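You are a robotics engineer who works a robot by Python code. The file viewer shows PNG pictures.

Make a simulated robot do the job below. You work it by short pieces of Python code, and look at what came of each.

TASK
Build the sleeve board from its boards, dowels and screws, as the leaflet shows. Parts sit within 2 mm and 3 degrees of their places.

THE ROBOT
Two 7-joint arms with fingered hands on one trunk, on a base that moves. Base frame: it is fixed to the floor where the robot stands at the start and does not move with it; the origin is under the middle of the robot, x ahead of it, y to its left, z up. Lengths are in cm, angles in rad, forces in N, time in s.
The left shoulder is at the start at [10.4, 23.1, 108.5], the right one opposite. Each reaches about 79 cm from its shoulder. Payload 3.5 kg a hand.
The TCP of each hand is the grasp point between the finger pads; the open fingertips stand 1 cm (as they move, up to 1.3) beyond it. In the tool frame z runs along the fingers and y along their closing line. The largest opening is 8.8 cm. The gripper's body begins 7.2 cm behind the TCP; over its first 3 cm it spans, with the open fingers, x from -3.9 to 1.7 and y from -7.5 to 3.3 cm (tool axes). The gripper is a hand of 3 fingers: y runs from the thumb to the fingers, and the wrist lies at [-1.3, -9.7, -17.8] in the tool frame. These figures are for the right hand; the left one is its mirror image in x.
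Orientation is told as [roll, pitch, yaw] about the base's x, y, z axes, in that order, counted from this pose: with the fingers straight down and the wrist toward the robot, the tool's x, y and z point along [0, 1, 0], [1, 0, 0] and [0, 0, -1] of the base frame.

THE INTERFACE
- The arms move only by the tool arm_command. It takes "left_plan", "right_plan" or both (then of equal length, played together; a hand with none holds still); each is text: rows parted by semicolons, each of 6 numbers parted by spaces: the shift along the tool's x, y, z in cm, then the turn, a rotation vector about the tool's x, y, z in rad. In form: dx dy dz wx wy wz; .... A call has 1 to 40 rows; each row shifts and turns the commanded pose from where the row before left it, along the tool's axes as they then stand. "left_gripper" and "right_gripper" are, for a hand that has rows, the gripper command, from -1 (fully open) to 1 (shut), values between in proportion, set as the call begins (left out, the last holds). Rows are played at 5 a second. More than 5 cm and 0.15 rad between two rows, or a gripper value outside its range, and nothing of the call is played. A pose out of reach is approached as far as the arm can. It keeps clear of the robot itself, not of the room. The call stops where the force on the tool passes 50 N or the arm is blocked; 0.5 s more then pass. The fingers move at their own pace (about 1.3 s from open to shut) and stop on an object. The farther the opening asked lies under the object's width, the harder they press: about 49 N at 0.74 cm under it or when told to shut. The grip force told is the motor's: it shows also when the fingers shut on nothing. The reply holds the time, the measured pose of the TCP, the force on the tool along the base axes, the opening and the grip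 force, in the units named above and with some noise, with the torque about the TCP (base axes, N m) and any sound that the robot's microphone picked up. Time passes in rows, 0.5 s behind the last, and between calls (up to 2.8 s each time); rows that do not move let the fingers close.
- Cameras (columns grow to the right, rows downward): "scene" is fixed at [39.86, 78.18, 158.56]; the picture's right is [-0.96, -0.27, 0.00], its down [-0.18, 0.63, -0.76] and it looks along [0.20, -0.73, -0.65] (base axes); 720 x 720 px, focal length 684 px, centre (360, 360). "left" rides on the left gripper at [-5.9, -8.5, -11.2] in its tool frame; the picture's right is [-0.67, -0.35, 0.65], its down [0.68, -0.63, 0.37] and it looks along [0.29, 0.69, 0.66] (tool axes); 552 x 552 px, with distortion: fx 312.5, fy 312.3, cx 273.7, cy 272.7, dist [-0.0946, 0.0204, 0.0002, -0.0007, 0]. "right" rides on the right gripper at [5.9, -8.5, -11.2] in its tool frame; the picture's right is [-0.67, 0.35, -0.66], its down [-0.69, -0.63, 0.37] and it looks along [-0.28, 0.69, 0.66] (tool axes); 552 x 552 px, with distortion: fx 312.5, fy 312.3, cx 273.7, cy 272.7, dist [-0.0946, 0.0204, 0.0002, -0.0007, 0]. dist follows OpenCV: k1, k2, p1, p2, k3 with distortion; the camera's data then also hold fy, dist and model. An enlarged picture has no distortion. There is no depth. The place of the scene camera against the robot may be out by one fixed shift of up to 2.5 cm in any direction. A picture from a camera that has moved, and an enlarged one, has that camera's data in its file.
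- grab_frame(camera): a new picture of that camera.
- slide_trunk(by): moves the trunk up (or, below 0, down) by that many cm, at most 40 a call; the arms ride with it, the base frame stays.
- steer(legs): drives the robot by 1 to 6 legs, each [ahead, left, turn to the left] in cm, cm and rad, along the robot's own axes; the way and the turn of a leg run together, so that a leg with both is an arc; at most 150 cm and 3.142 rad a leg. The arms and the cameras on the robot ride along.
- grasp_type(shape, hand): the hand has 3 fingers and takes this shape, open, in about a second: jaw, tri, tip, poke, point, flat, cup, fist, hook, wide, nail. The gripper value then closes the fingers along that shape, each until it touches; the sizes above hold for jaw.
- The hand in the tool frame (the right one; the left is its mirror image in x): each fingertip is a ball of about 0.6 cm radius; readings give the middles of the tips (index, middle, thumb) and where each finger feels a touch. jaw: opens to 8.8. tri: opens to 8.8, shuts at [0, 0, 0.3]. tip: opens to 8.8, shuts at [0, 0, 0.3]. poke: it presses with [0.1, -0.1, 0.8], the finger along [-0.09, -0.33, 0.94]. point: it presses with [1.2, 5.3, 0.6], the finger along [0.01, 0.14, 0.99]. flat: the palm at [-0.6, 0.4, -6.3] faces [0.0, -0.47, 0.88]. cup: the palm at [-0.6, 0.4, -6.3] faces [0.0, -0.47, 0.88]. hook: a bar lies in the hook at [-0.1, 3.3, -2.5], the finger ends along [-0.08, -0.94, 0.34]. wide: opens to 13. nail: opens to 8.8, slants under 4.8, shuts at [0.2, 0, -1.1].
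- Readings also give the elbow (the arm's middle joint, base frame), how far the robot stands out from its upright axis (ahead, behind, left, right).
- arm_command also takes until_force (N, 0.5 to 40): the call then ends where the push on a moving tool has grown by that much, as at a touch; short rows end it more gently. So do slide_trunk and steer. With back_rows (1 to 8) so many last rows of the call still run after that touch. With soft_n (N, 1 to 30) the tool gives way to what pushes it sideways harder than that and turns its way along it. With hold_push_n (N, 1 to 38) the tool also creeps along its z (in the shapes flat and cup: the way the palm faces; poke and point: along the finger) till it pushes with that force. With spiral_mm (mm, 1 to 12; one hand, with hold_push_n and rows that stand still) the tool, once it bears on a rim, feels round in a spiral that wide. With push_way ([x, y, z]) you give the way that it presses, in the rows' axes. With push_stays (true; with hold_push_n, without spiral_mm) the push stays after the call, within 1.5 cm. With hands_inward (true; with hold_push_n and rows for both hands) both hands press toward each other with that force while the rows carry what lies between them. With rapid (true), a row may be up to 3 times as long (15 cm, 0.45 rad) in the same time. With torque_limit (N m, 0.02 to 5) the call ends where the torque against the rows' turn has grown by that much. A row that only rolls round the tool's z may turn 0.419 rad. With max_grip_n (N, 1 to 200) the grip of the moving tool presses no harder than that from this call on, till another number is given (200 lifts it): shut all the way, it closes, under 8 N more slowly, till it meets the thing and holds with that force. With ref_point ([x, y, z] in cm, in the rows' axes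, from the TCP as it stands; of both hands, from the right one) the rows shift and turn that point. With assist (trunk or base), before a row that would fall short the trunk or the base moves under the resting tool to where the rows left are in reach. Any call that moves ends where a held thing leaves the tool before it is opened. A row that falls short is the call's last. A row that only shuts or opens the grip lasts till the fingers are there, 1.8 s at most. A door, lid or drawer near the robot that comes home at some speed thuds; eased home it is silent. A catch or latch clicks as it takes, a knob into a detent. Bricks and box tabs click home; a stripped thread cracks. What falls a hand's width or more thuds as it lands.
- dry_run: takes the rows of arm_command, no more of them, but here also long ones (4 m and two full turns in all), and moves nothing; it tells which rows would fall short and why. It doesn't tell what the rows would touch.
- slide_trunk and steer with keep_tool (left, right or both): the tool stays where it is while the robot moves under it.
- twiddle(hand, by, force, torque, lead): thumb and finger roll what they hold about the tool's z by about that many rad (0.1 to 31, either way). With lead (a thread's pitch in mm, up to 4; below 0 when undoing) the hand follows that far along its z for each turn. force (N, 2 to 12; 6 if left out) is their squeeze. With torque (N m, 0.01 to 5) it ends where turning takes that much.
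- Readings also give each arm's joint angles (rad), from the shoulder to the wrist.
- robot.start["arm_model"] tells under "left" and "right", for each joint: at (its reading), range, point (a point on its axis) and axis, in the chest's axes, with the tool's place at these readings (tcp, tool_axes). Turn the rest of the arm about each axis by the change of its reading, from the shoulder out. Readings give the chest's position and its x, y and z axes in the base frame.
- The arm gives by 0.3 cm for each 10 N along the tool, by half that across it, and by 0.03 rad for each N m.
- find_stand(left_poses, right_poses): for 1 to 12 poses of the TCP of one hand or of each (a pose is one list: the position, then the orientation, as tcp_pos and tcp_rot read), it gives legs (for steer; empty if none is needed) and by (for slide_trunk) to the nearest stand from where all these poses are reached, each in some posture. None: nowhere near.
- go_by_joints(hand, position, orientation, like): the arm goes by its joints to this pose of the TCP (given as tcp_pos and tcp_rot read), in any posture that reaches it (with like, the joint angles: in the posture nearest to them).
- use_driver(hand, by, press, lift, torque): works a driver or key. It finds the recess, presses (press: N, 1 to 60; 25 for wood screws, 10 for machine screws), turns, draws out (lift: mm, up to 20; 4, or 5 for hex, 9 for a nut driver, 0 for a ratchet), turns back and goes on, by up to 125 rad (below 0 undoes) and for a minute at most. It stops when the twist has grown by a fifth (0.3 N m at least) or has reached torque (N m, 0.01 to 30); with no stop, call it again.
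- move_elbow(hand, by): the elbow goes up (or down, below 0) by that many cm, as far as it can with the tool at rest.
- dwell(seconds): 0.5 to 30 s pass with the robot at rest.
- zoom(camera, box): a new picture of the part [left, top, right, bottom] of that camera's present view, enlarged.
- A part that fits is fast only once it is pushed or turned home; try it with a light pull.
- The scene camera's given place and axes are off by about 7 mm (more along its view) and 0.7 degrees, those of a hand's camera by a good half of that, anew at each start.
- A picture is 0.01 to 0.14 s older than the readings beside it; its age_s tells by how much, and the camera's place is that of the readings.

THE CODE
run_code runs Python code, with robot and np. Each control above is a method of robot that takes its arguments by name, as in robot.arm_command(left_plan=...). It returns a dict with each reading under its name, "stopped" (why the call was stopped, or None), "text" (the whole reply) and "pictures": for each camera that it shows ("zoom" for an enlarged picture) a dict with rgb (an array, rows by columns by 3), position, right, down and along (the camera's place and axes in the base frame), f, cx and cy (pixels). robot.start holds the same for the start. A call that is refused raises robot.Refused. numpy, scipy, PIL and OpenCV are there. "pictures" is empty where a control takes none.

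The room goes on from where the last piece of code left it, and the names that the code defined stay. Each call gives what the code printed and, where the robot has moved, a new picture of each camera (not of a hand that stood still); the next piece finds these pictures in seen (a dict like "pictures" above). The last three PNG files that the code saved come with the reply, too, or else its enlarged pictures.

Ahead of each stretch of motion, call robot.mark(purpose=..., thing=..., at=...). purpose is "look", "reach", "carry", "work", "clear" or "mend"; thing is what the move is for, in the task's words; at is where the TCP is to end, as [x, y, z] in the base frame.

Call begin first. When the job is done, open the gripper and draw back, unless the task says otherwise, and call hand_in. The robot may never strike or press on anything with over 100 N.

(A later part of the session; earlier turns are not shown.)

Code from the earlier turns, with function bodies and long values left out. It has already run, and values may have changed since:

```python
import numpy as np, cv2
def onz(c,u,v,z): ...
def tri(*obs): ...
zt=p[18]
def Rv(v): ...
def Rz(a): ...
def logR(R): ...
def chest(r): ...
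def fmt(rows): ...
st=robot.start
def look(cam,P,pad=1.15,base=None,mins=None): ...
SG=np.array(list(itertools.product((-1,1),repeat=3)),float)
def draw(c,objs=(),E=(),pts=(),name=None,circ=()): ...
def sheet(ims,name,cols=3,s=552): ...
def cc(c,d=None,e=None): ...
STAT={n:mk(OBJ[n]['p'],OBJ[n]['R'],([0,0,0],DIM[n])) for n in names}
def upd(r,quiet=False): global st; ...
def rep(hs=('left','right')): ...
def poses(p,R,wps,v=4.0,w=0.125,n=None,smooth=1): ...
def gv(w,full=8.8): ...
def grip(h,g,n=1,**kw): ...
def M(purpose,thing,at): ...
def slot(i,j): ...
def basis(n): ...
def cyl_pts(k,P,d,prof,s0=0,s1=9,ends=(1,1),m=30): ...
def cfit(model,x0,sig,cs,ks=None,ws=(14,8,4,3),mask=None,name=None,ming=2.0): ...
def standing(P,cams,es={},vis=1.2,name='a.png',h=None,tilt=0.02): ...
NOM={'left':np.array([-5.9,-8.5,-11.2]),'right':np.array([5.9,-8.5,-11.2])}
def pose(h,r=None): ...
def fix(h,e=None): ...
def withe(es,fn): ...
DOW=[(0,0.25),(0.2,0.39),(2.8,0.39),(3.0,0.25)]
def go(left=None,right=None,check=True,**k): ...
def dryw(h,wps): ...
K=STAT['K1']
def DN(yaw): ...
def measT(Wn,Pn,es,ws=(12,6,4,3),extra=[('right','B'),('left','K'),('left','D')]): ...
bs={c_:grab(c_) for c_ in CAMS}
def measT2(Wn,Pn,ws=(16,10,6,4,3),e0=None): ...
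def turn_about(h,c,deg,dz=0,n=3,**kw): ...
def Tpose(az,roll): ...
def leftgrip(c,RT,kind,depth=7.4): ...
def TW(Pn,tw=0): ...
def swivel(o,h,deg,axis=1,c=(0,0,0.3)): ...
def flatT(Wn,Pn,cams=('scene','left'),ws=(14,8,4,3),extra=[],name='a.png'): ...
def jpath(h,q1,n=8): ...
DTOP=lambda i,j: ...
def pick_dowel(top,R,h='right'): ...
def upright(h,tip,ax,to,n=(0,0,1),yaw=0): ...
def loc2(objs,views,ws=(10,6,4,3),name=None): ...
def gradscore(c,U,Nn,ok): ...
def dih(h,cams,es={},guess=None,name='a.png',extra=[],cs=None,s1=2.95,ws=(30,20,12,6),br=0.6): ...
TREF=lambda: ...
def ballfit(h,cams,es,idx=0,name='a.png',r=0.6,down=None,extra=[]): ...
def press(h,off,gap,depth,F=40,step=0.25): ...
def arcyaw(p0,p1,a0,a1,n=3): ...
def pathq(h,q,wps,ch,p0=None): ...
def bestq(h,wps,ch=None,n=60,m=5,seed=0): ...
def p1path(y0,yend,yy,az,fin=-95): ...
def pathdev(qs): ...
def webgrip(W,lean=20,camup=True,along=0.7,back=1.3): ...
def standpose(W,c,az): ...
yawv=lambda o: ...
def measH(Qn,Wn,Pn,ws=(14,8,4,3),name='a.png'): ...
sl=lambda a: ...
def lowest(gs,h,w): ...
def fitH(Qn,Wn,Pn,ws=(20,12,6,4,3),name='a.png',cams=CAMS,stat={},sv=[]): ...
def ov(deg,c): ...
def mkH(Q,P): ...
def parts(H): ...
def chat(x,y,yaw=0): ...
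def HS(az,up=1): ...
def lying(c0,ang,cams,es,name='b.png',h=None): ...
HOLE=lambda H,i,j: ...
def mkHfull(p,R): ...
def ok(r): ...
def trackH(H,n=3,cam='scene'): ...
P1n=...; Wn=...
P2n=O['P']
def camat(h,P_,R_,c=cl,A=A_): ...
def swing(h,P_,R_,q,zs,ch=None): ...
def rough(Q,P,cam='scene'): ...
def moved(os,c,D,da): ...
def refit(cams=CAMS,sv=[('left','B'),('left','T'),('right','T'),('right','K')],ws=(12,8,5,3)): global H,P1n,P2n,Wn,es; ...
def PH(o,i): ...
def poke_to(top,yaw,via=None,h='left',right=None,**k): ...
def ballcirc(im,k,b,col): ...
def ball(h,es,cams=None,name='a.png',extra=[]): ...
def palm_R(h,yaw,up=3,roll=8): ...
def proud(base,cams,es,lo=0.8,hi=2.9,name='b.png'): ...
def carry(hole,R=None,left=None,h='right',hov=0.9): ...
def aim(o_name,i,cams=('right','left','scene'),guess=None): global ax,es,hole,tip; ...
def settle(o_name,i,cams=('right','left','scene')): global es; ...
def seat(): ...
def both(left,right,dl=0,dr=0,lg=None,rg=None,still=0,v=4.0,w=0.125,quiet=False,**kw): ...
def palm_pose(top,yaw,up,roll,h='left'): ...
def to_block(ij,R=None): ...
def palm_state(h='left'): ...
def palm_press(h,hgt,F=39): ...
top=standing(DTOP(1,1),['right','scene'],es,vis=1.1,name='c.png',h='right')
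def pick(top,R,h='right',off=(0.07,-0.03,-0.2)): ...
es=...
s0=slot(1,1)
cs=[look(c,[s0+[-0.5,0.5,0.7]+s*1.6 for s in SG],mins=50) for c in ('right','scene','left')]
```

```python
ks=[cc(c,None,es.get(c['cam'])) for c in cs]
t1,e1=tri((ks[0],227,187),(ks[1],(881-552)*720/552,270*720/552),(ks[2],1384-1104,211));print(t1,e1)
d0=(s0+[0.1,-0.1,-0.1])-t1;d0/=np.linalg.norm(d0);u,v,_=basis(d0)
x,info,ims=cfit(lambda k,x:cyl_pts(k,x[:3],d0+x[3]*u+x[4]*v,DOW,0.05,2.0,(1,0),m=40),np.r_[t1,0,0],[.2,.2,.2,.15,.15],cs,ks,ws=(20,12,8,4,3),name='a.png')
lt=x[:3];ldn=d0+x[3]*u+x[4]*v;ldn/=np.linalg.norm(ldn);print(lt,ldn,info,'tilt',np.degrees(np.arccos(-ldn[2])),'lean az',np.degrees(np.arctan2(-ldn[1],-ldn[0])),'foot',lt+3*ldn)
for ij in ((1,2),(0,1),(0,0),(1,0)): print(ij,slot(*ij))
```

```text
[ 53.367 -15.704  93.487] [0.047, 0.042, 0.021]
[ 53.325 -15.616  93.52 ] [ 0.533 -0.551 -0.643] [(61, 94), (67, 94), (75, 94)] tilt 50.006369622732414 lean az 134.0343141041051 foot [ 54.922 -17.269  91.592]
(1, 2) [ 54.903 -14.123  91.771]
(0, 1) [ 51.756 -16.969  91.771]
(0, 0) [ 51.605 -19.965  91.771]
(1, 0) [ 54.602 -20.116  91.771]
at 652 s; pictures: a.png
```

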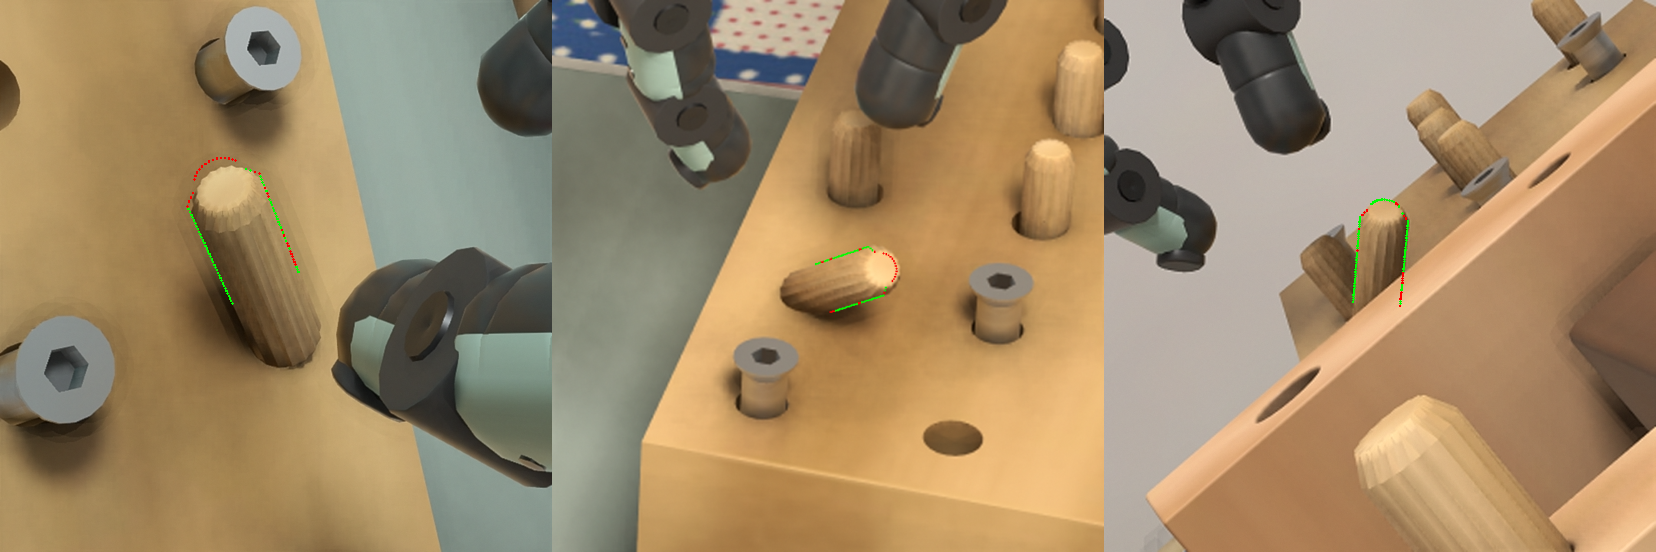

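```python
lt=np.array([53.345,-15.66,93.50]);pin=lt+0.52*ldn;q=np.array(st['right_joint angles']);ch=chest(st)
for phi in (0,15,25):
    Rp=DN(44)@Rv([0,np.radians(-phi),0]);a_=Rp.T@(-ldn);print('phi',phi,'z',Rp[:,2].round(2),'axis in tool',a_.round(2))
    swing('right',pin,Rp,q,(102,))
    c_=np.cross(-ldn,[0,0,1.]);Ru=Rv(c_/np.linalg.norm(c_)*np.arcsin(np.linalg.norm(c_)))@Rp
    for yw in (0,-20,-44):
        R_=Rz(yw)@Ru;P_=PH(P2n,1)+[0,0,2.6];print('  yaw',yw,'cam',(P_+R_@NOM['right']).round(),'wr',(P_+R_@[-1.3,-9.7,-17.8]).round(),dryw('right',[(pin,Rp),(pin+[0,0,7],Rp),(P_,R_)])[:50]);swing('right',P_,R_,q,(105,))
```

```text
phi 0 z [ 0.  0. -1.] axis in tool [ 0.77 -0.   -0.64]
    [ 0.94  1.3  -0.38  2.03  1.92 -1.48  0.52] elb [ 28. -42. 102.] err 0.00 marg 0.49
  yaw 0 cam [ 53.  -2. 110.] wr [ 59. -10. 109.] every row is in reach
    [ 1.51  0.92 -0.99  1.55  2.47 -1.08  0.57] elb [ 39. -31. 105.] err 0.00 marg 0.39
  yaw -20 cam [ 50.  -1. 110.] wr [ 53. -10. 109.] every row is in reach
    [ 1.44  1.04 -0.96  1.85  1.9  -0.81  1.15] elb [ 37. -34. 105.] err 0.00 marg 0.67
  yaw -44 cam [ 47.   2. 110.] wr [ 46.  -7. 109.] every row is in reach
    [ 1.44  1.05 -0.96  2.11  1.21 -1.02  2.13] elb [ 37. -34. 105.] err 0.00 marg 0.40
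phi 15 z [ 0.18 -0.19 -0.97] axis in tool [ 0.57 -0.   -0.82]
    [ 0.96  1.29 -0.41  2.18  1.66 -1.54  0.62] elb [ 28. -42. 102.] err 0.00 marg 0.33
  yaw 0 cam [ 51.  -0. 111.] wr [ 57.  -8. 113.] every row is in reach
    [ 1.51  0.88 -0.88  1.63  2.17 -1.24  0.77] elb [ 40. -30. 105.] err 0.00 marg 0.69
  yaw -20 cam [ 49.   2. 111.] wr [ 51.  -7. 113.] every row is in reach
    [ 1.48  0.95 -0.87  1.87  1.76 -1.16  1.33] elb [ 39. -32. 105.] err 0.00 marg 0.65
  yaw -44 cam [ 47.   5. 111.] wr [ 46.  -4. 113.] every row is in reach
    [ 1.49  0.92 -0.88  2.06  1.42 -1.44  2.08] elb [ 39. -31. 105.] err 0.00 marg 0.46
phi 25 z [ 0.29 -0.3  -0.91] axis in tool [ 0.42 -0.   -0.91]
    [ 0.98  1.29 -0.46  2.28  1.49 -1.61  0.69] elb [ 28. -42. 102.] err 0.00 marg 0.23
  yaw 0 cam [ 49.   2. 111.] wr [ 55.  -6. 114.] every row is in reach
    [ 1.52  0.85 -0.83  1.69  2.02 -1.37  0.89] elb [ 40. -29. 105.] err 0.00 marg 0.82
  yaw -20 cam [ 48.   4. 111.] wr [ 50.  -5. 114.] every row is in reach
    [ 1.51  0.88 -0.83  1.87  1.71 -1.41  1.42] elb [ 40. -30. 105.] err 0.00 marg 0.64
  yaw -44 cam [ 47.   8. 111.] wr [ 46.  -2. 114.] every row is in reach
    [ 1.54  0.83 -0.85  2.01  1.53 -1.73  2.1 ] elb [ 41. -28. 105.] err 0.00 marg 0.51
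at 652 s; pictures: scene
```

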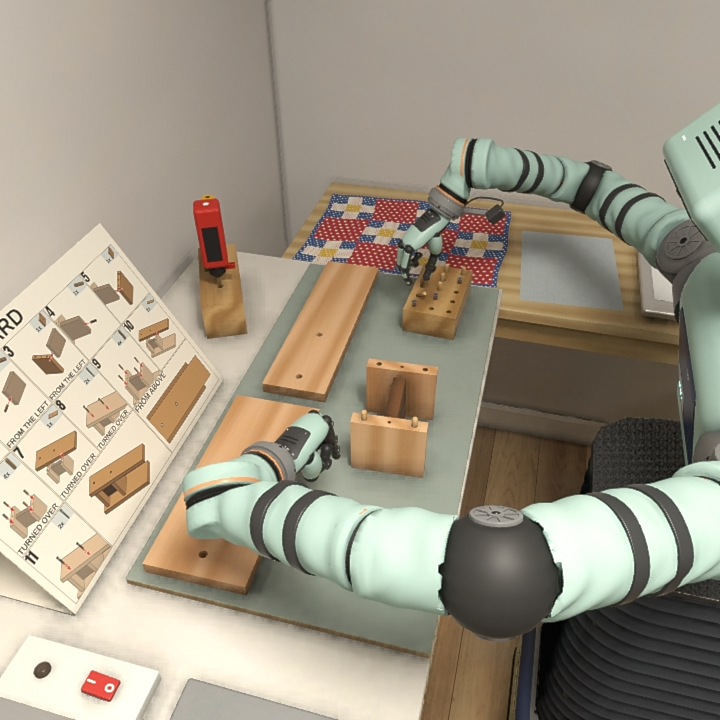

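```python
Rp=DN(44)@Rv([0,np.radians(-15),0]);PIN=np.array([0.05,-0.05,0.33])
tcp=pin-Rp@PIN;M('mend','dowel',tcp)
ok(go(right=[(tcp-Rp[:,2]*1.1,Rp,1.0)],rg=gv(1.3,7.9),max_grip_n=30,w=0.08,still=2,check=False))
def pinchmid(h='right',cams=('right','scene')):
    b0=ballfit(h,cams,es,idx=0,name='a.png',down=pose(h)[1][:,2]);b2=ballfit(h,cams,es,idx=2,name='b.png',down=pose(h)[1][:,2]);return (b0+b2)/2
es=loc2({'K':K,'T':STAT['T'],'P':P2n},[('right','K'),('right','T'),('right','P')]);fix('right',es['right'])
m_=pinchmid();p,R=pose('right');print('mid in tool',R.T@(m_-p),'pin - mid in tool',R.T@(pin-m_),st['right_fingertips'])
cs=[look(c,[pin+s*1.8 for s in SG],mins=50) for c in ('right','scene','left')];sheet(withe(es,lambda:[draw(c,pts=[pin,m_,lt]) for c in cs]),'c.png')
```

```text
rows 8
t 653.6 stopped: None
  right [53.32, -15.69, 94.52] [-15.    0.2  43.8] F [0.6, 0.2, 0.5] M [0.02, 0.0, 0.02] w 1.58 gf 0.0 elb [27.81, -42.22, 103.57] q [ 1.01  1.32 -0.42  2.2   1.71 -1.57  0.66]
  | right joints allow a turn about the tool's z of: [1.396, -1.745]
  | stops so far: 3
 e right [ 0.018 -0.023  0.124] [-2.1  0.2 -1.5]
  [('r:K', 6, 0.15), ('r:T', 5, 0.13), ('r:P', 3, 0.44)]
est right [ 53.439 -15.63   94.511] [-15.05   0.29  43.83] read [53.32, -15.69, 94.52]
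ball [ 54.494 -14.728  94.135] model [ 54.426 -14.784  94.234] [(16, 40), (11, 40)] in tool [0.019 1.388 0.377]
ball [ 52.433 -16.581  94.201] model [ 52.496 -16.643  94.269] [(11, 40), (30, 40)] in tool [ 0.093 -1.383  0.303]
mid in tool [0.056 0.003 0.34 ] pin - mid in tool [-0.049 -0.083  1.051] [[0.0, 1.3, 0.28], [-0.66, -0.33, -3.97], [-0.01, -1.38, 0.26]]
at 654 s; pictures: scene, right, a.png, b.png, c.png
```

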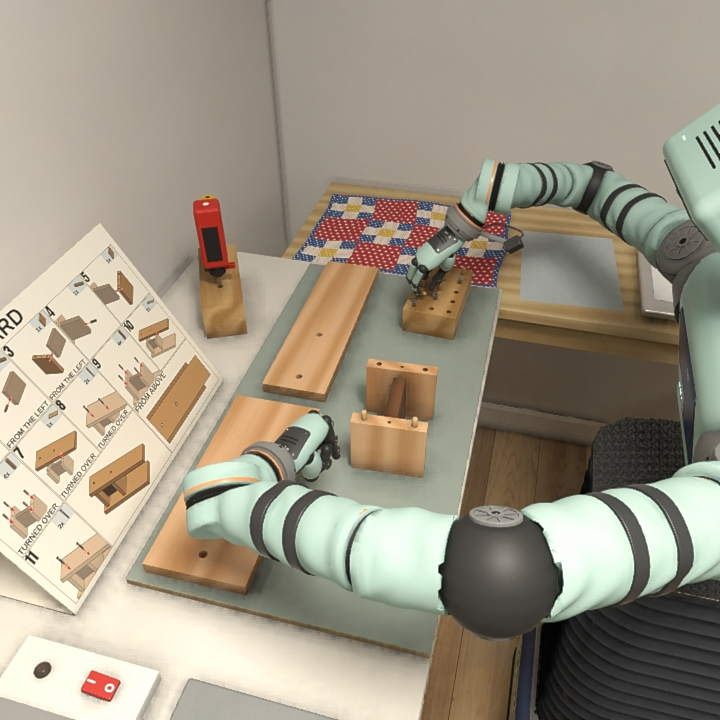

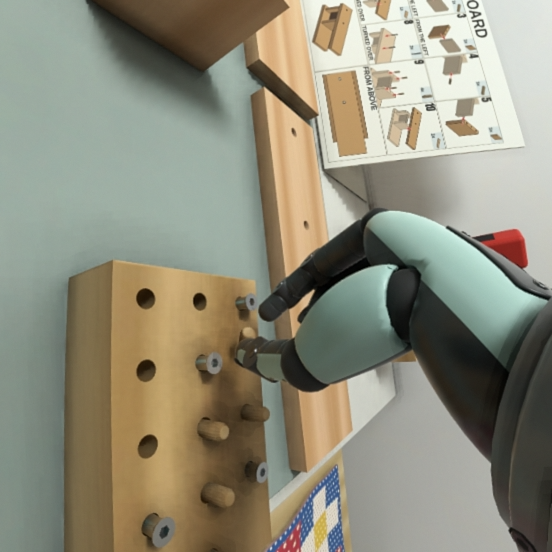

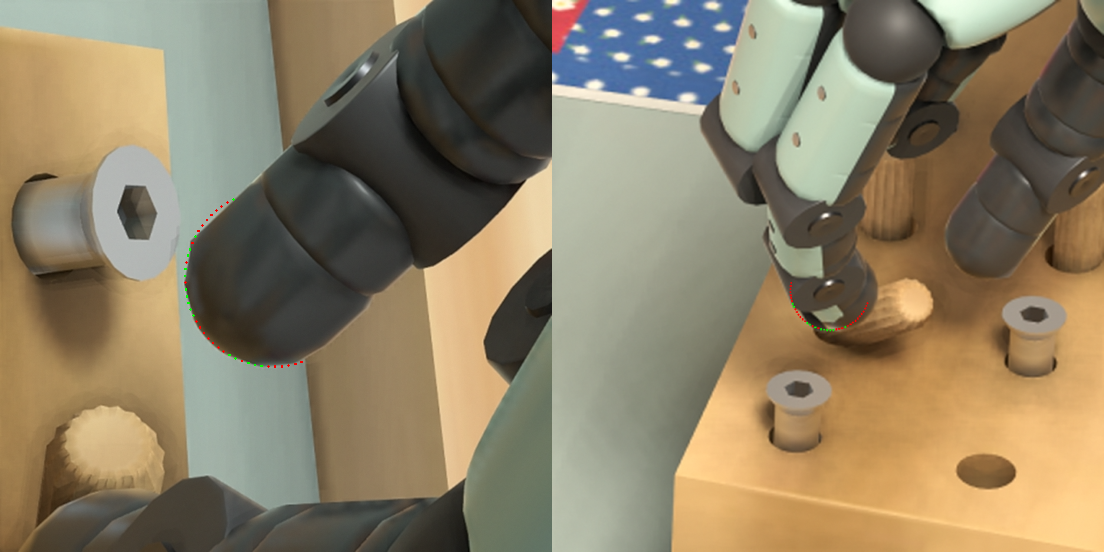

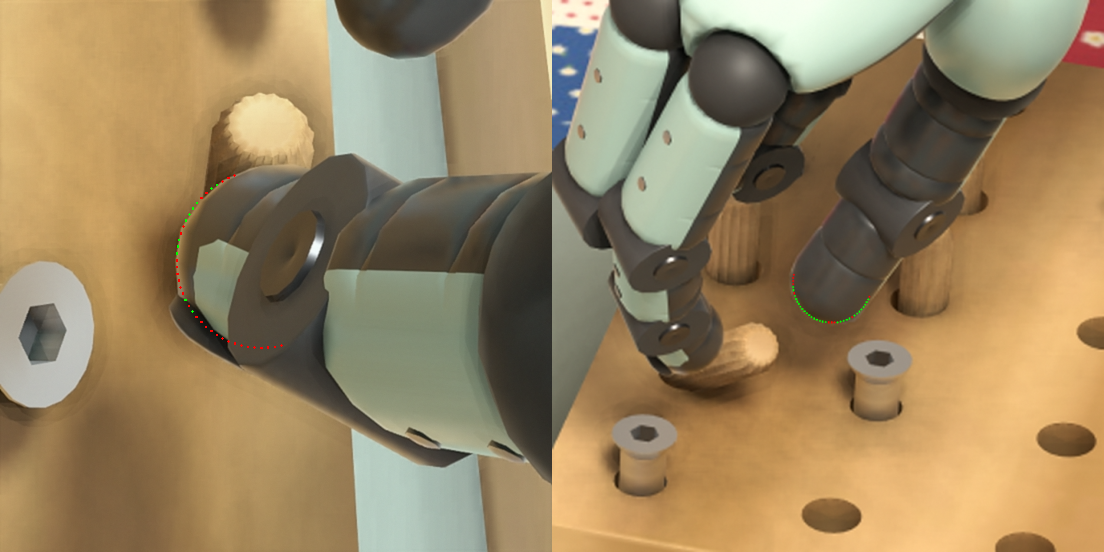

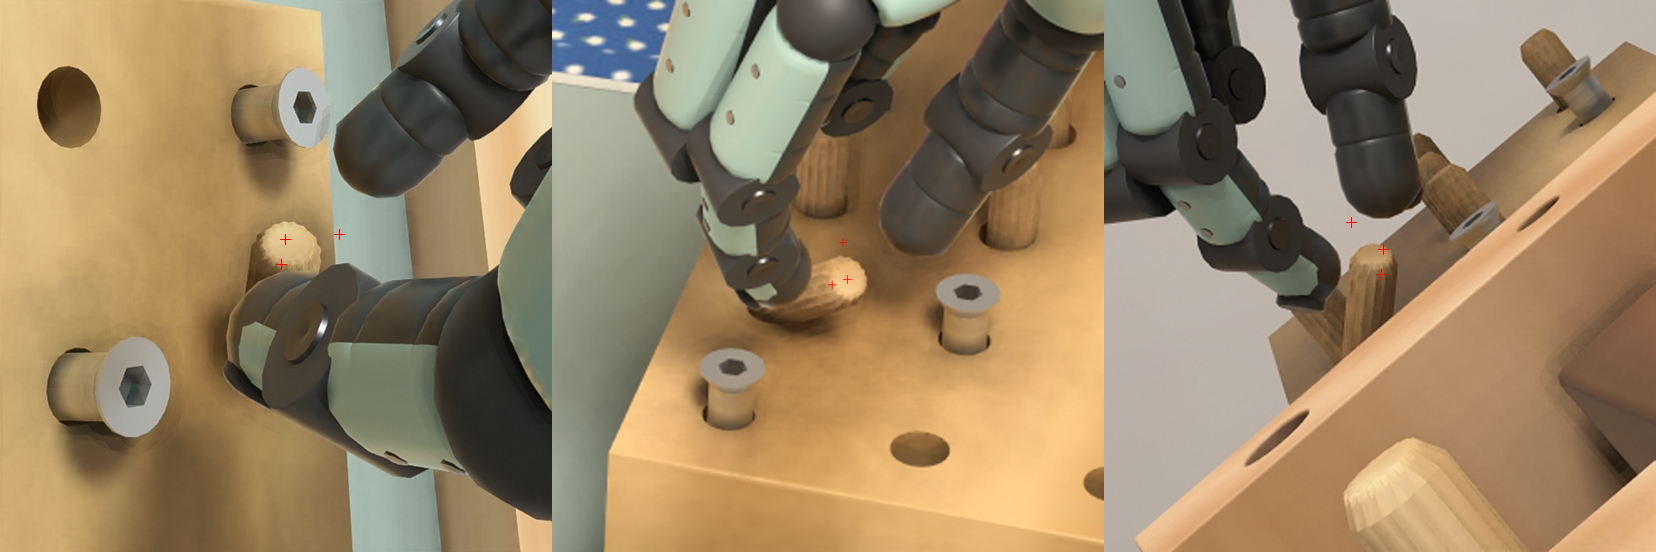

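```python
mt=R.T@(m_-p);d_=pin-m_
r=ok(upd(robot.arm_command(right_plan=fmt([np.r_[R.T@d_/4,0,0,0]]*4),until_force=2),True));rep(('right',))
es=loc2({'K':K,'T':STAT['T'],'P':P2n},[('right','K'),('right','T'),('right','P')]);p,R=fix('right',es['right']);m_=p+R@mt
e_=m_-lt;print('along',e_@ldn,'off axis (tool)',R.T@(e_-ldn*(e_@ldn)))
cs=[look(c,[pin+s*1.8 for s in SG],mins=50) for c in ('right','scene')];sheet(withe(es,lambda:[draw(c,pts=[pin,m_,lt]) for c in cs]),'c.png')
```

```text
t 654.9 stopped: None
  right [53.35, -15.95, 93.54] [-14.9   0.3  43.9] F [0.2, 0.7, 0.0] M [0.02, -0.02, -0.02] w 1.58 gf 0.1 elb [27.69, -42.53, 102.97] q [ 0.98  1.32 -0.42  2.2   1.68 -1.55  0.64]
  | right joints allow a turn about the tool's z of: [1.396, -1.745]
  | stops so far: 3
 e right [-0.025 -0.056  0.037] [-1.2  2.5 -2.3]
  [('r:K', 6, 0.16), ('r:T', 5, 0.17), ('r:P', 2, 0.41)]
est right [ 53.554 -15.888  93.508] [-15.07   0.26  43.86] read [53.35, -15.95, 93.54]
along 0.4785370111965344 off axis (tool) [ 0.029 -0.007  0.021]
at 655 s; pictures: scene, right, c.png
```

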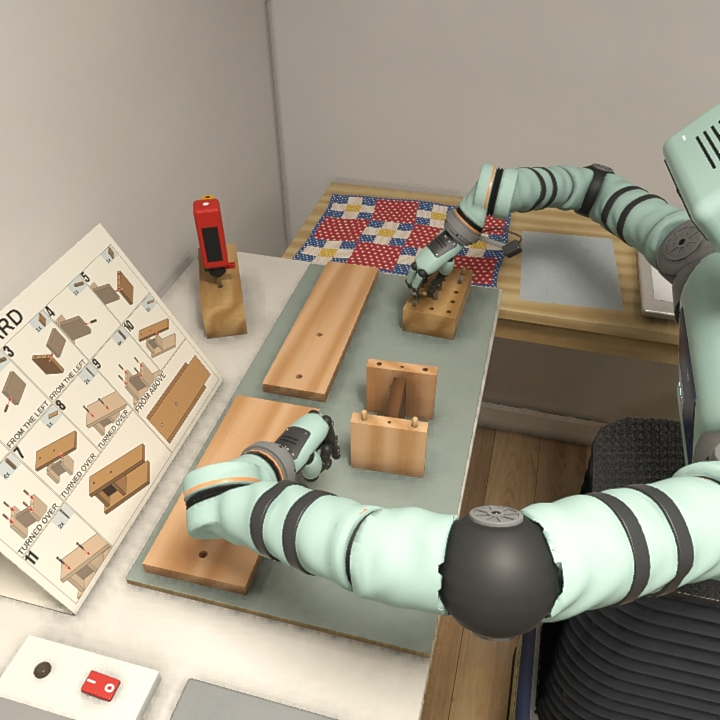

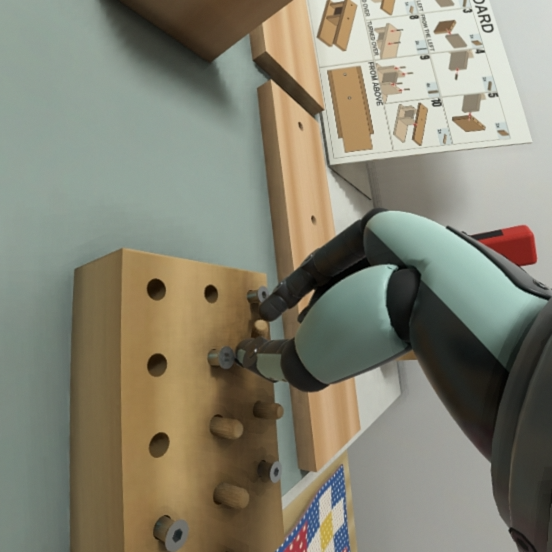

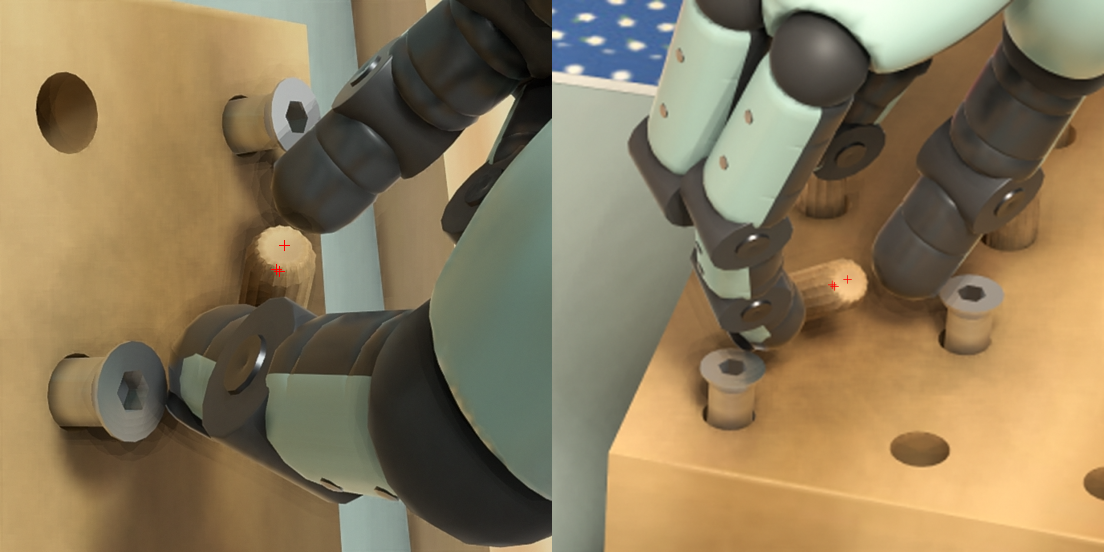

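```python
grip('right',1.0,n=5,max_grip_n=5)
t=st['right_touch'];assert t[0] and t[2] and t[0][1]-t[2][1]>0.5
p,R=pose('right');ok(go(right=[(p-ldn*0.7+[0,0,0.3],R,0.5),(p-ldn*0.7+[0,0,1.6],R,0.8)],smooth=0,check=False))
p,R=pose('right');gdw=(R.T@(lt+3*ldn-(tcp)),R.T@(-ldn));print(gdw)
c=look('right',[p+R@gdw[0]*0.5+s*1.8 for s in SG]);c2=look('scene',[p+R@gdw[0]*0.5+s*1.8 for s in SG]);sheet([c['rgb'],c2['rgb']],'a.png')
```

```text
t 656.9 stopped: None
  right [53.36, -15.96, 93.54] [-14.9   0.3  43.9] F [-0.5, -0.9, -0.1] M [-0.01, -0.03, 0.01] w 0.43 gf 5.3 elb [27.69, -42.53, 102.97] q [ 0.98  1.32 -0.42  2.2   1.68 -1.54  0.64]
  | right_touch: [[0.03, 0.33, 0.28], -, [0.03, -0.33, 0.24]]
  | right joints allow a turn about the tool's z of: [1.396, -1.745]
  | stops so far: 3
  tips [[0.0, 0.83, 0.4], [-0.65, -0.21, -4.69], [-0.03, -0.8, 0.23]]
rows 4
t 658.3 stopped: None
  right [53.09, -15.66, 95.56] [-15.    0.3  43.9] F [-0.2, 0.1, -0.3] M [0.01, -0.01, -0.01] w 0.43 gf 4.8 elb [27.82, -42.25, 104.35] q [ 1.04  1.34 -0.42  2.2   1.75 -1.58  0.67]
  | right_touch: [[-0.01, 0.41, 0.26], -, [0.04, -0.38, 0.35]]
  | right joints allow a turn about the tool's z of: [1.396, -1.571]
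  | stops so far: 3
(array([-1.372, -0.034,  2.362]), array([ 0.574, -0.006, -0.819]))
at 658 s; pictures: scene, right, a.png
```

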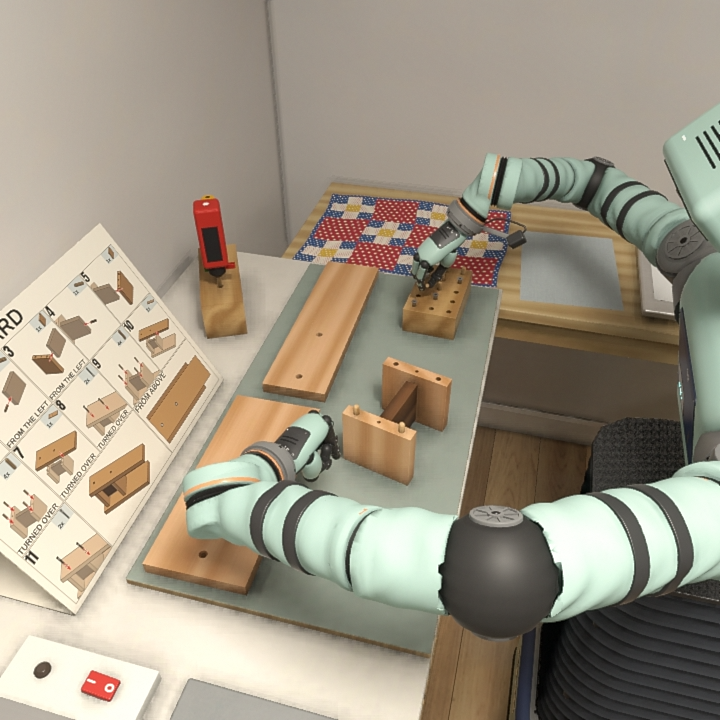

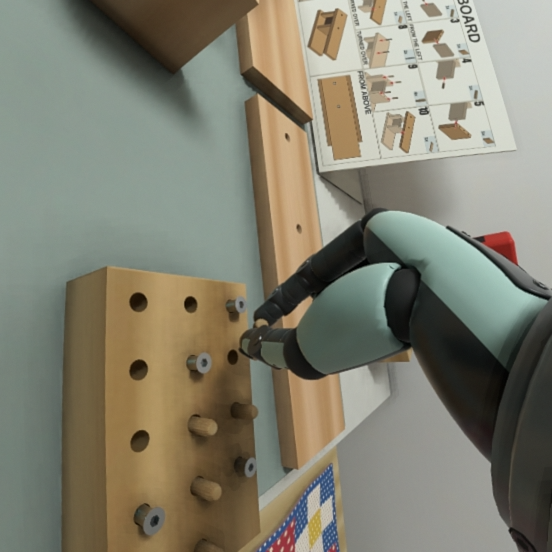

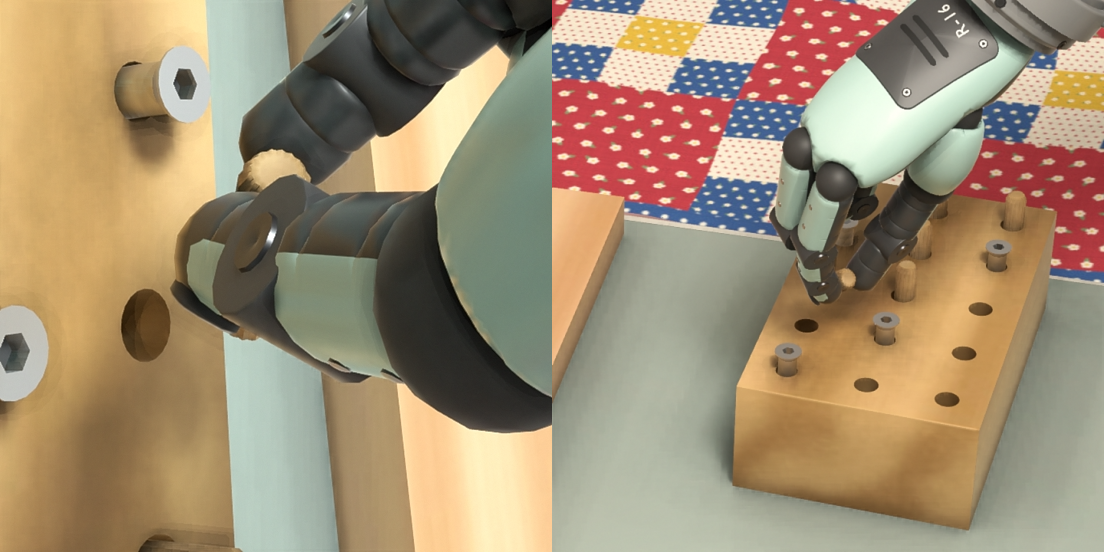

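```python
c0=(P1n['p']+P2n['p'])/2
k=cc(bs['scene']);a_=onz(k,390,363,zt+9);b_=onz(k,444,378,zt+9);c_=onz(k,354,413,zt+9);d_=onz(k,402,431,zt+9);print(a_,b_,c_,d_)
P1n,Wn,P2n=moved([P1n,Wn,P2n],c0,np.r_[((a_+b_+c_+d_)/4-c0)[:2],0],np.degrees(np.arctan2(*(a_-b_)[1::-1]))-3.8)
refit(ws=(16,10,6,4,3))
for i in (-1,1): proud(PH(P1n,i),['left','scene'],es,name=None)
```

```text
[54.245  6.457 96.175] [46.259  7.672 96.175] [56.516 17.486 96.175] [49.717 19.059 96.175]
rough shift [-0.1  0.1  0. ] turn -6.0
Q [53.011 18.156 91.566] d [ 0.021 -0.002 -0.076] drot [ 0.02 -0.2   0.48] sd [0.008 0.024 0.026] [0.11 0.08 0.13]
W [51.682 12.885 91.559] d [ 0.052 -0.051 -0.088] drot [-0.41 -1.71  0.29] sd [0.02  0.054 0.054] [0.59 0.16 0.28]
P [50.201  7.115 91.568] d [ 0.022 -0.264 -0.098] drot [-0.01  0.03  0.31] sd [0.007 0.02  0.019] [0.14 0.09 0.15]
 e left [ 0.148 -0.038  0.076] [-0.5  0.9  0.8]
 e right [ 0.195 -0.028  0.22 ] [-1.   1.6  2.3]
  [('s:Q', 9, 0.22), ('s:W', 5, 0.14), ('s:P', 9, 0.14), ('l:Q', 5, 0.4), ('l:W', 4, 0.06), ('l:P', 4, 0.18), ('r:Q', 0, None), ('r:W', 0, None), ('r:P', 2, 0.17), ('l:B', 4, 0.13), ('l:T', 2, 0.41), ('r:T', 5, 0.2), ('r:K', 6, 0.09)]
post spacing 11.394 axis [-0.247 -0.969  0.   ] twist Q 0.12 web -0.06 P v [0.    0.004 1.   ]
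H [51.606 12.635 91.567] [ -0.022  -0.087 -14.279] Q,P along web -5.44 5.96
proud 1.34 [-0.017 -0.011] [(68, 74), (45, 74)]
proud 1.39 [ 0.006 -0.015] [(43, 74), (60, 74)]
at 658 s; pictures: a.png
```

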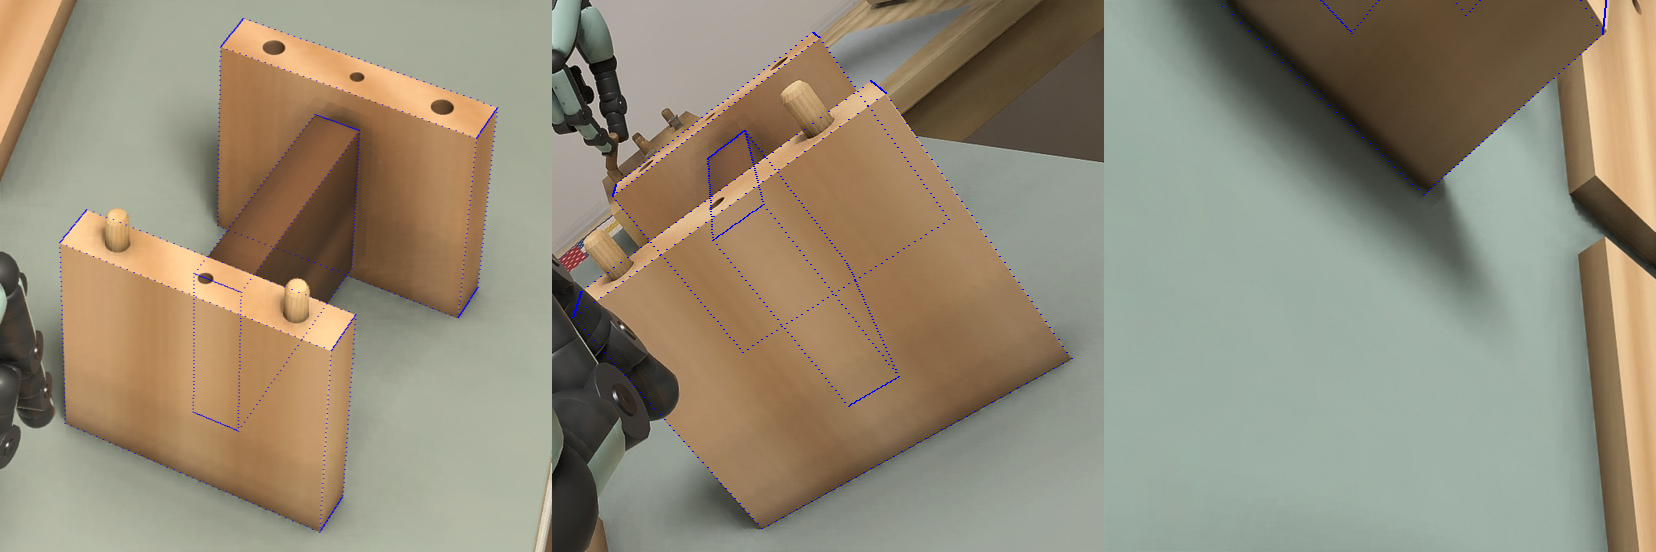

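```python
p,R=pose('right');tip0=p+R@gdw[0];ax0=R@gdw[1];hole=PH(P2n,1)
pt,Rt=upright('right',tip0,ax0,hole+[0,0,0.9],yaw=-10)
w=[(p+[0,0.5,3],R@Rv(logR(R.T@Rt)*0.1),2),(pt+[0,-4,2.0],Rt),(pt,Rt,1.3)]
print([round((P_+R_@gdw[0])[2],1) for P_,R_ in poses(p,R,w)],[round((P_+R_@gdw[0])[1],1) for P_,R_ in poses(p,R,w)])
M('carry','dowel',pt);ok(go(right=w,still=1))
refit();p,R=pose('right');aim('P',1,cams=('left','scene','right'),guess=(p+R@gdw[0],R@gdw[1]))
```

```text
[np.float64(94.1), np.float64(95.3), np.float64(96.3), np.float64(96.9), np.float64(97.2), np.float64(97.5), np.float64(97.9), np.float64(98.3), np.float64(98.6), np.float64(98.5), np.float64(98.1), np.float64(97.5), np.float64(97.1), np.float64(97.0)] [np.float64(-17.0), np.float64(-16.5), np.float64(-15.0), np.float64(-12.7), np.float64(-9.9), np.float64(-7.1), np.float64(-4.3), np.float64(-1.5), np.float64(1.0), np.float64(2.9), np.float64(4.1), np.float64(5.2), np.float64(6.0), np.float64(6.3)]
rows 15
t 661.4 stopped: None
  right [53.66, 6.3, 99.73] [34.9 -0.1 34. ] F [-0.1, 0.0, 0.2] M [0.02, -0.02, 0.01] w 0.43 gf 5.2 elb [38.83, -31.15, 101.13] q [ 1.36  0.86 -0.64  1.86  1.92 -1.4   1.18]
  | right_touch: [[-0.01, 0.38, 0.31], -, [0.01, -0.29, 0.31]]
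  | right joints allow a turn about the tool's z of: [1.92, -1.571]
  | stops so far: 3
rough shift [0.  0.1 0. ] turn 0.0
Q [53.01  18.178 91.589] d [-0.001 -0.078  0.023] drot [ 0.02  0.05 -0.07] sd [0.008 0.026 0.028] [0.1  0.07 0.11]
W [51.658 12.877 91.595] d [-0.024 -0.108  0.036] drot [ 0.84 -0.14  0.41] sd [0.013 0.032 0.032] [0.25 0.16 0.17]
P [50.205  7.121 91.575] d [ 0.005 -0.093  0.007] drot [ 0.05 -0.05  0.03] sd [0.008 0.029 0.027] [0.1  0.08 0.1 ]
 e left [ 0.142 -0.049  0.074] [-1.   0.8  1. ]
 e right [0.043 0.015 0.059] [-2.1  1.3  0.5]
  [('s:Q', 9, 0.34), ('s:W', 5, 0.31), ('s:P', 9, 0.23), ('l:Q', 5, 0.34), ('l:W', 4, 0.25), ('l:P', 4, 0.13), ('r:Q', 7, 0.12), ('r:W', 3, 0.19), ('r:P', 6, 0.13), ('l:B', 4, 0.15), ('l:T', 2, 0.34), ('r:T', 2, 0.17), ('r:K', 0, None)]
post spacing 11.407 axis [-0.246 -0.969 -0.001] twist Q 0.04 web -0.16 P v [-0.     0.003  1.   ]
H [51.608 12.65  91.582] [  0.061  -0.088 -14.232] Q,P along web -5.47 5.94
est right [53.684  6.146 99.706] [34.71 -0.07 34.12] read [53.66, 6.3, 99.73]
dowel tip [53.608  6.269 96.826] axis [0.012 0.025 1.   ] [(59, 108), (56, 108), (17, 108)] in tool [-1.521  0.002  2.45 ] [ 0.581  0.025 -0.814]
hole [53.407  6.316 96.055  0.403] [(46, 48), (16, 48)]
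off [ 0.205 -0.057  0.748] [ 0.202 -0.047  0.771]
at 661 s; pictures: scene, right, a.png, b.png
```

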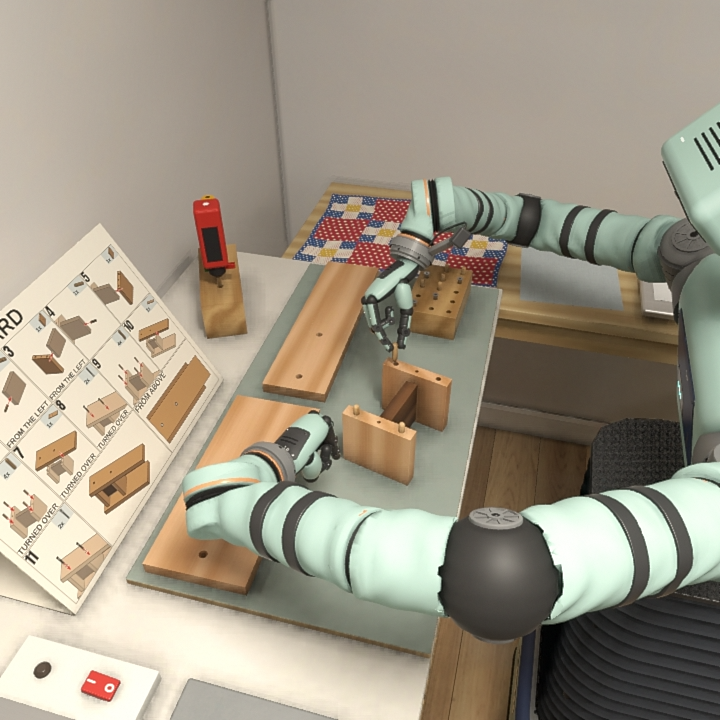

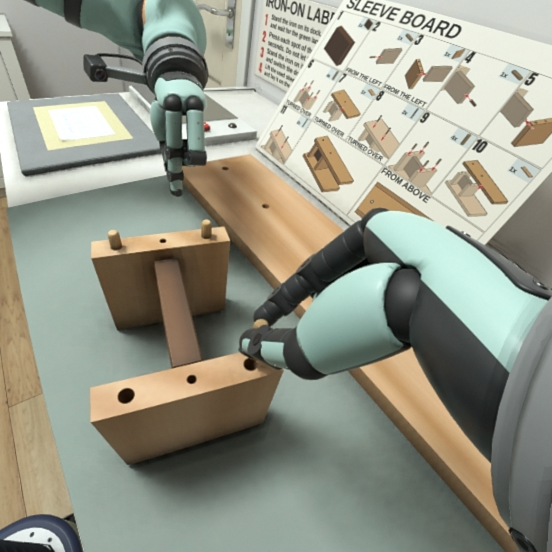

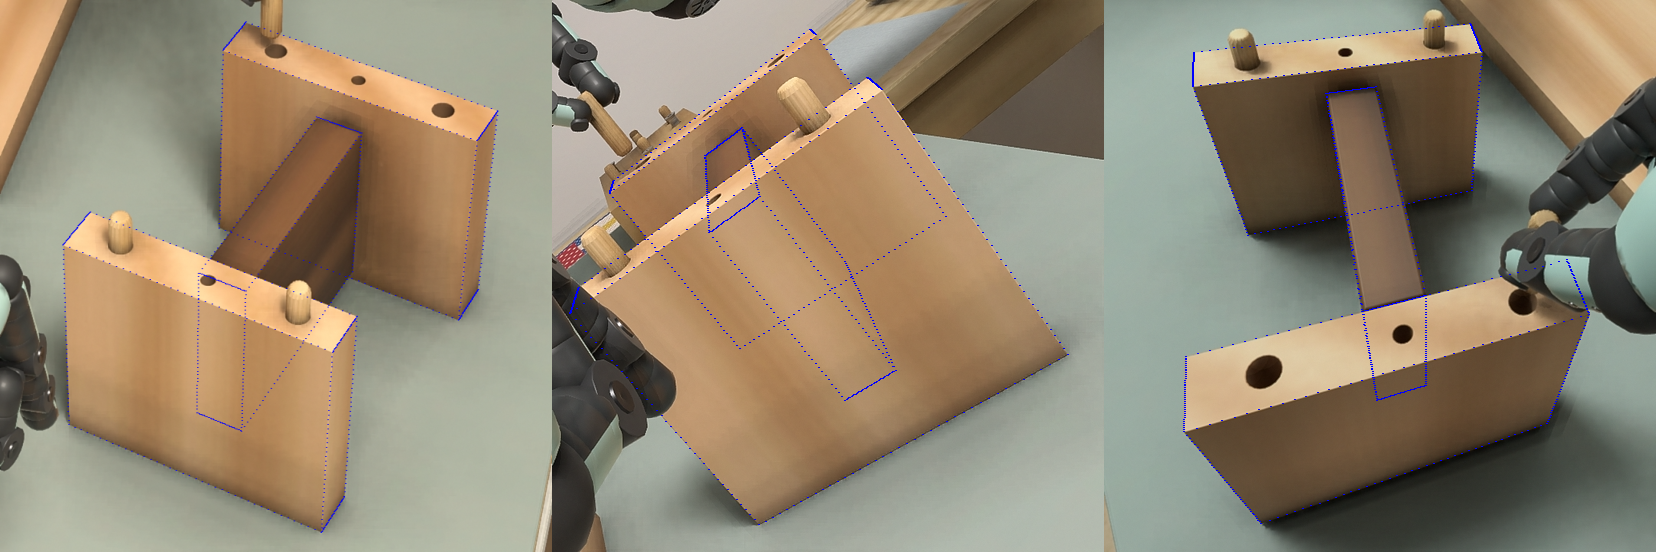

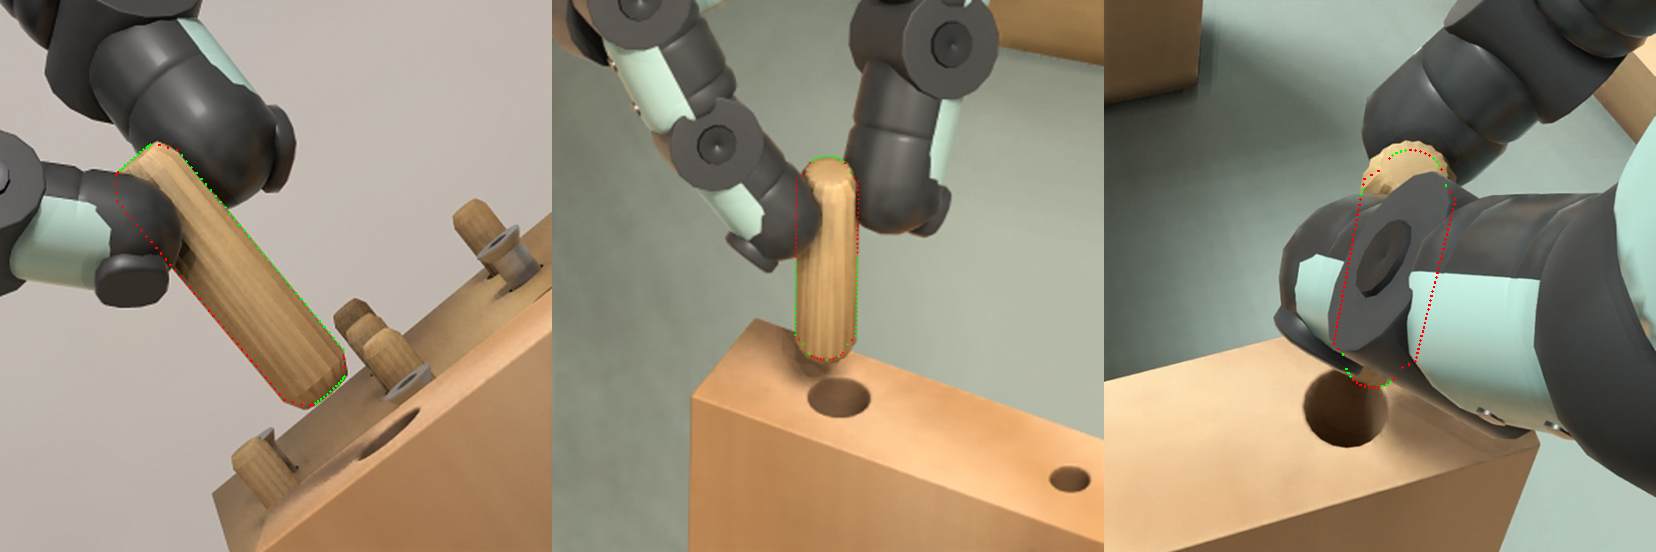

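```python
settle('P',1,cams=('left','scene'));seat()
```

```text
e left [ 0.127 -0.057  0.069] [-1.2  1.6  0. ]
 e right [ 0.103 -0.011 -0.036] [-0.8 -0.7 -0.9]
  [('l:Q', 5, 0.3), ('l:P', 4, 0.24), ('r:Q', 7, 0.14), ('r:P', 7, 0.12), ('r:W', 2, 0.98), ('r:T', 2, 0.14)]
est right [53.426  6.072 99.277] [35.89 -1.27 34.12] read [53.34, 6.28, 99.26]
dowel tip [53.368  6.299 96.383] axis [ 0.007 -0.031  0.999] [(47, 108), (67, 108)] in tool [-1.519  0.015  2.474] [ 0.562  0.011 -0.827]
hole [53.399  6.336 96.078  0.407] [(36, 48)]
off [-0.035 -0.027  0.305] [-0.03  -0.037  0.305]
in by 0.39 [-1.3, 0.0, 0.6] stopped in row 9 (right hand): the held thing left the tool; the commanded pose is now the measured one
t 666.5 stopped: None
  right [53.43, 6.37, 98.57] [35.9 -1.4 34.1] F [-0.3, 0.1, -0.5] M [0.01, -0.02, 0.02] w 2.34 gf 0.0 elb [37.96, -31.36, 99.71] q [ 1.31  0.86 -0.62  1.89  1.88 -1.35  1.16]
  | right joints allow a turn about the tool's z of: [1.92, -1.571]
  | stops so far: 3
  tips [[0.04, 1.79, 0.39], [-0.66, -0.34, -3.97], [0.0, -1.85, 0.18]]
at 666 s; pictures: scene, right, b.png
```

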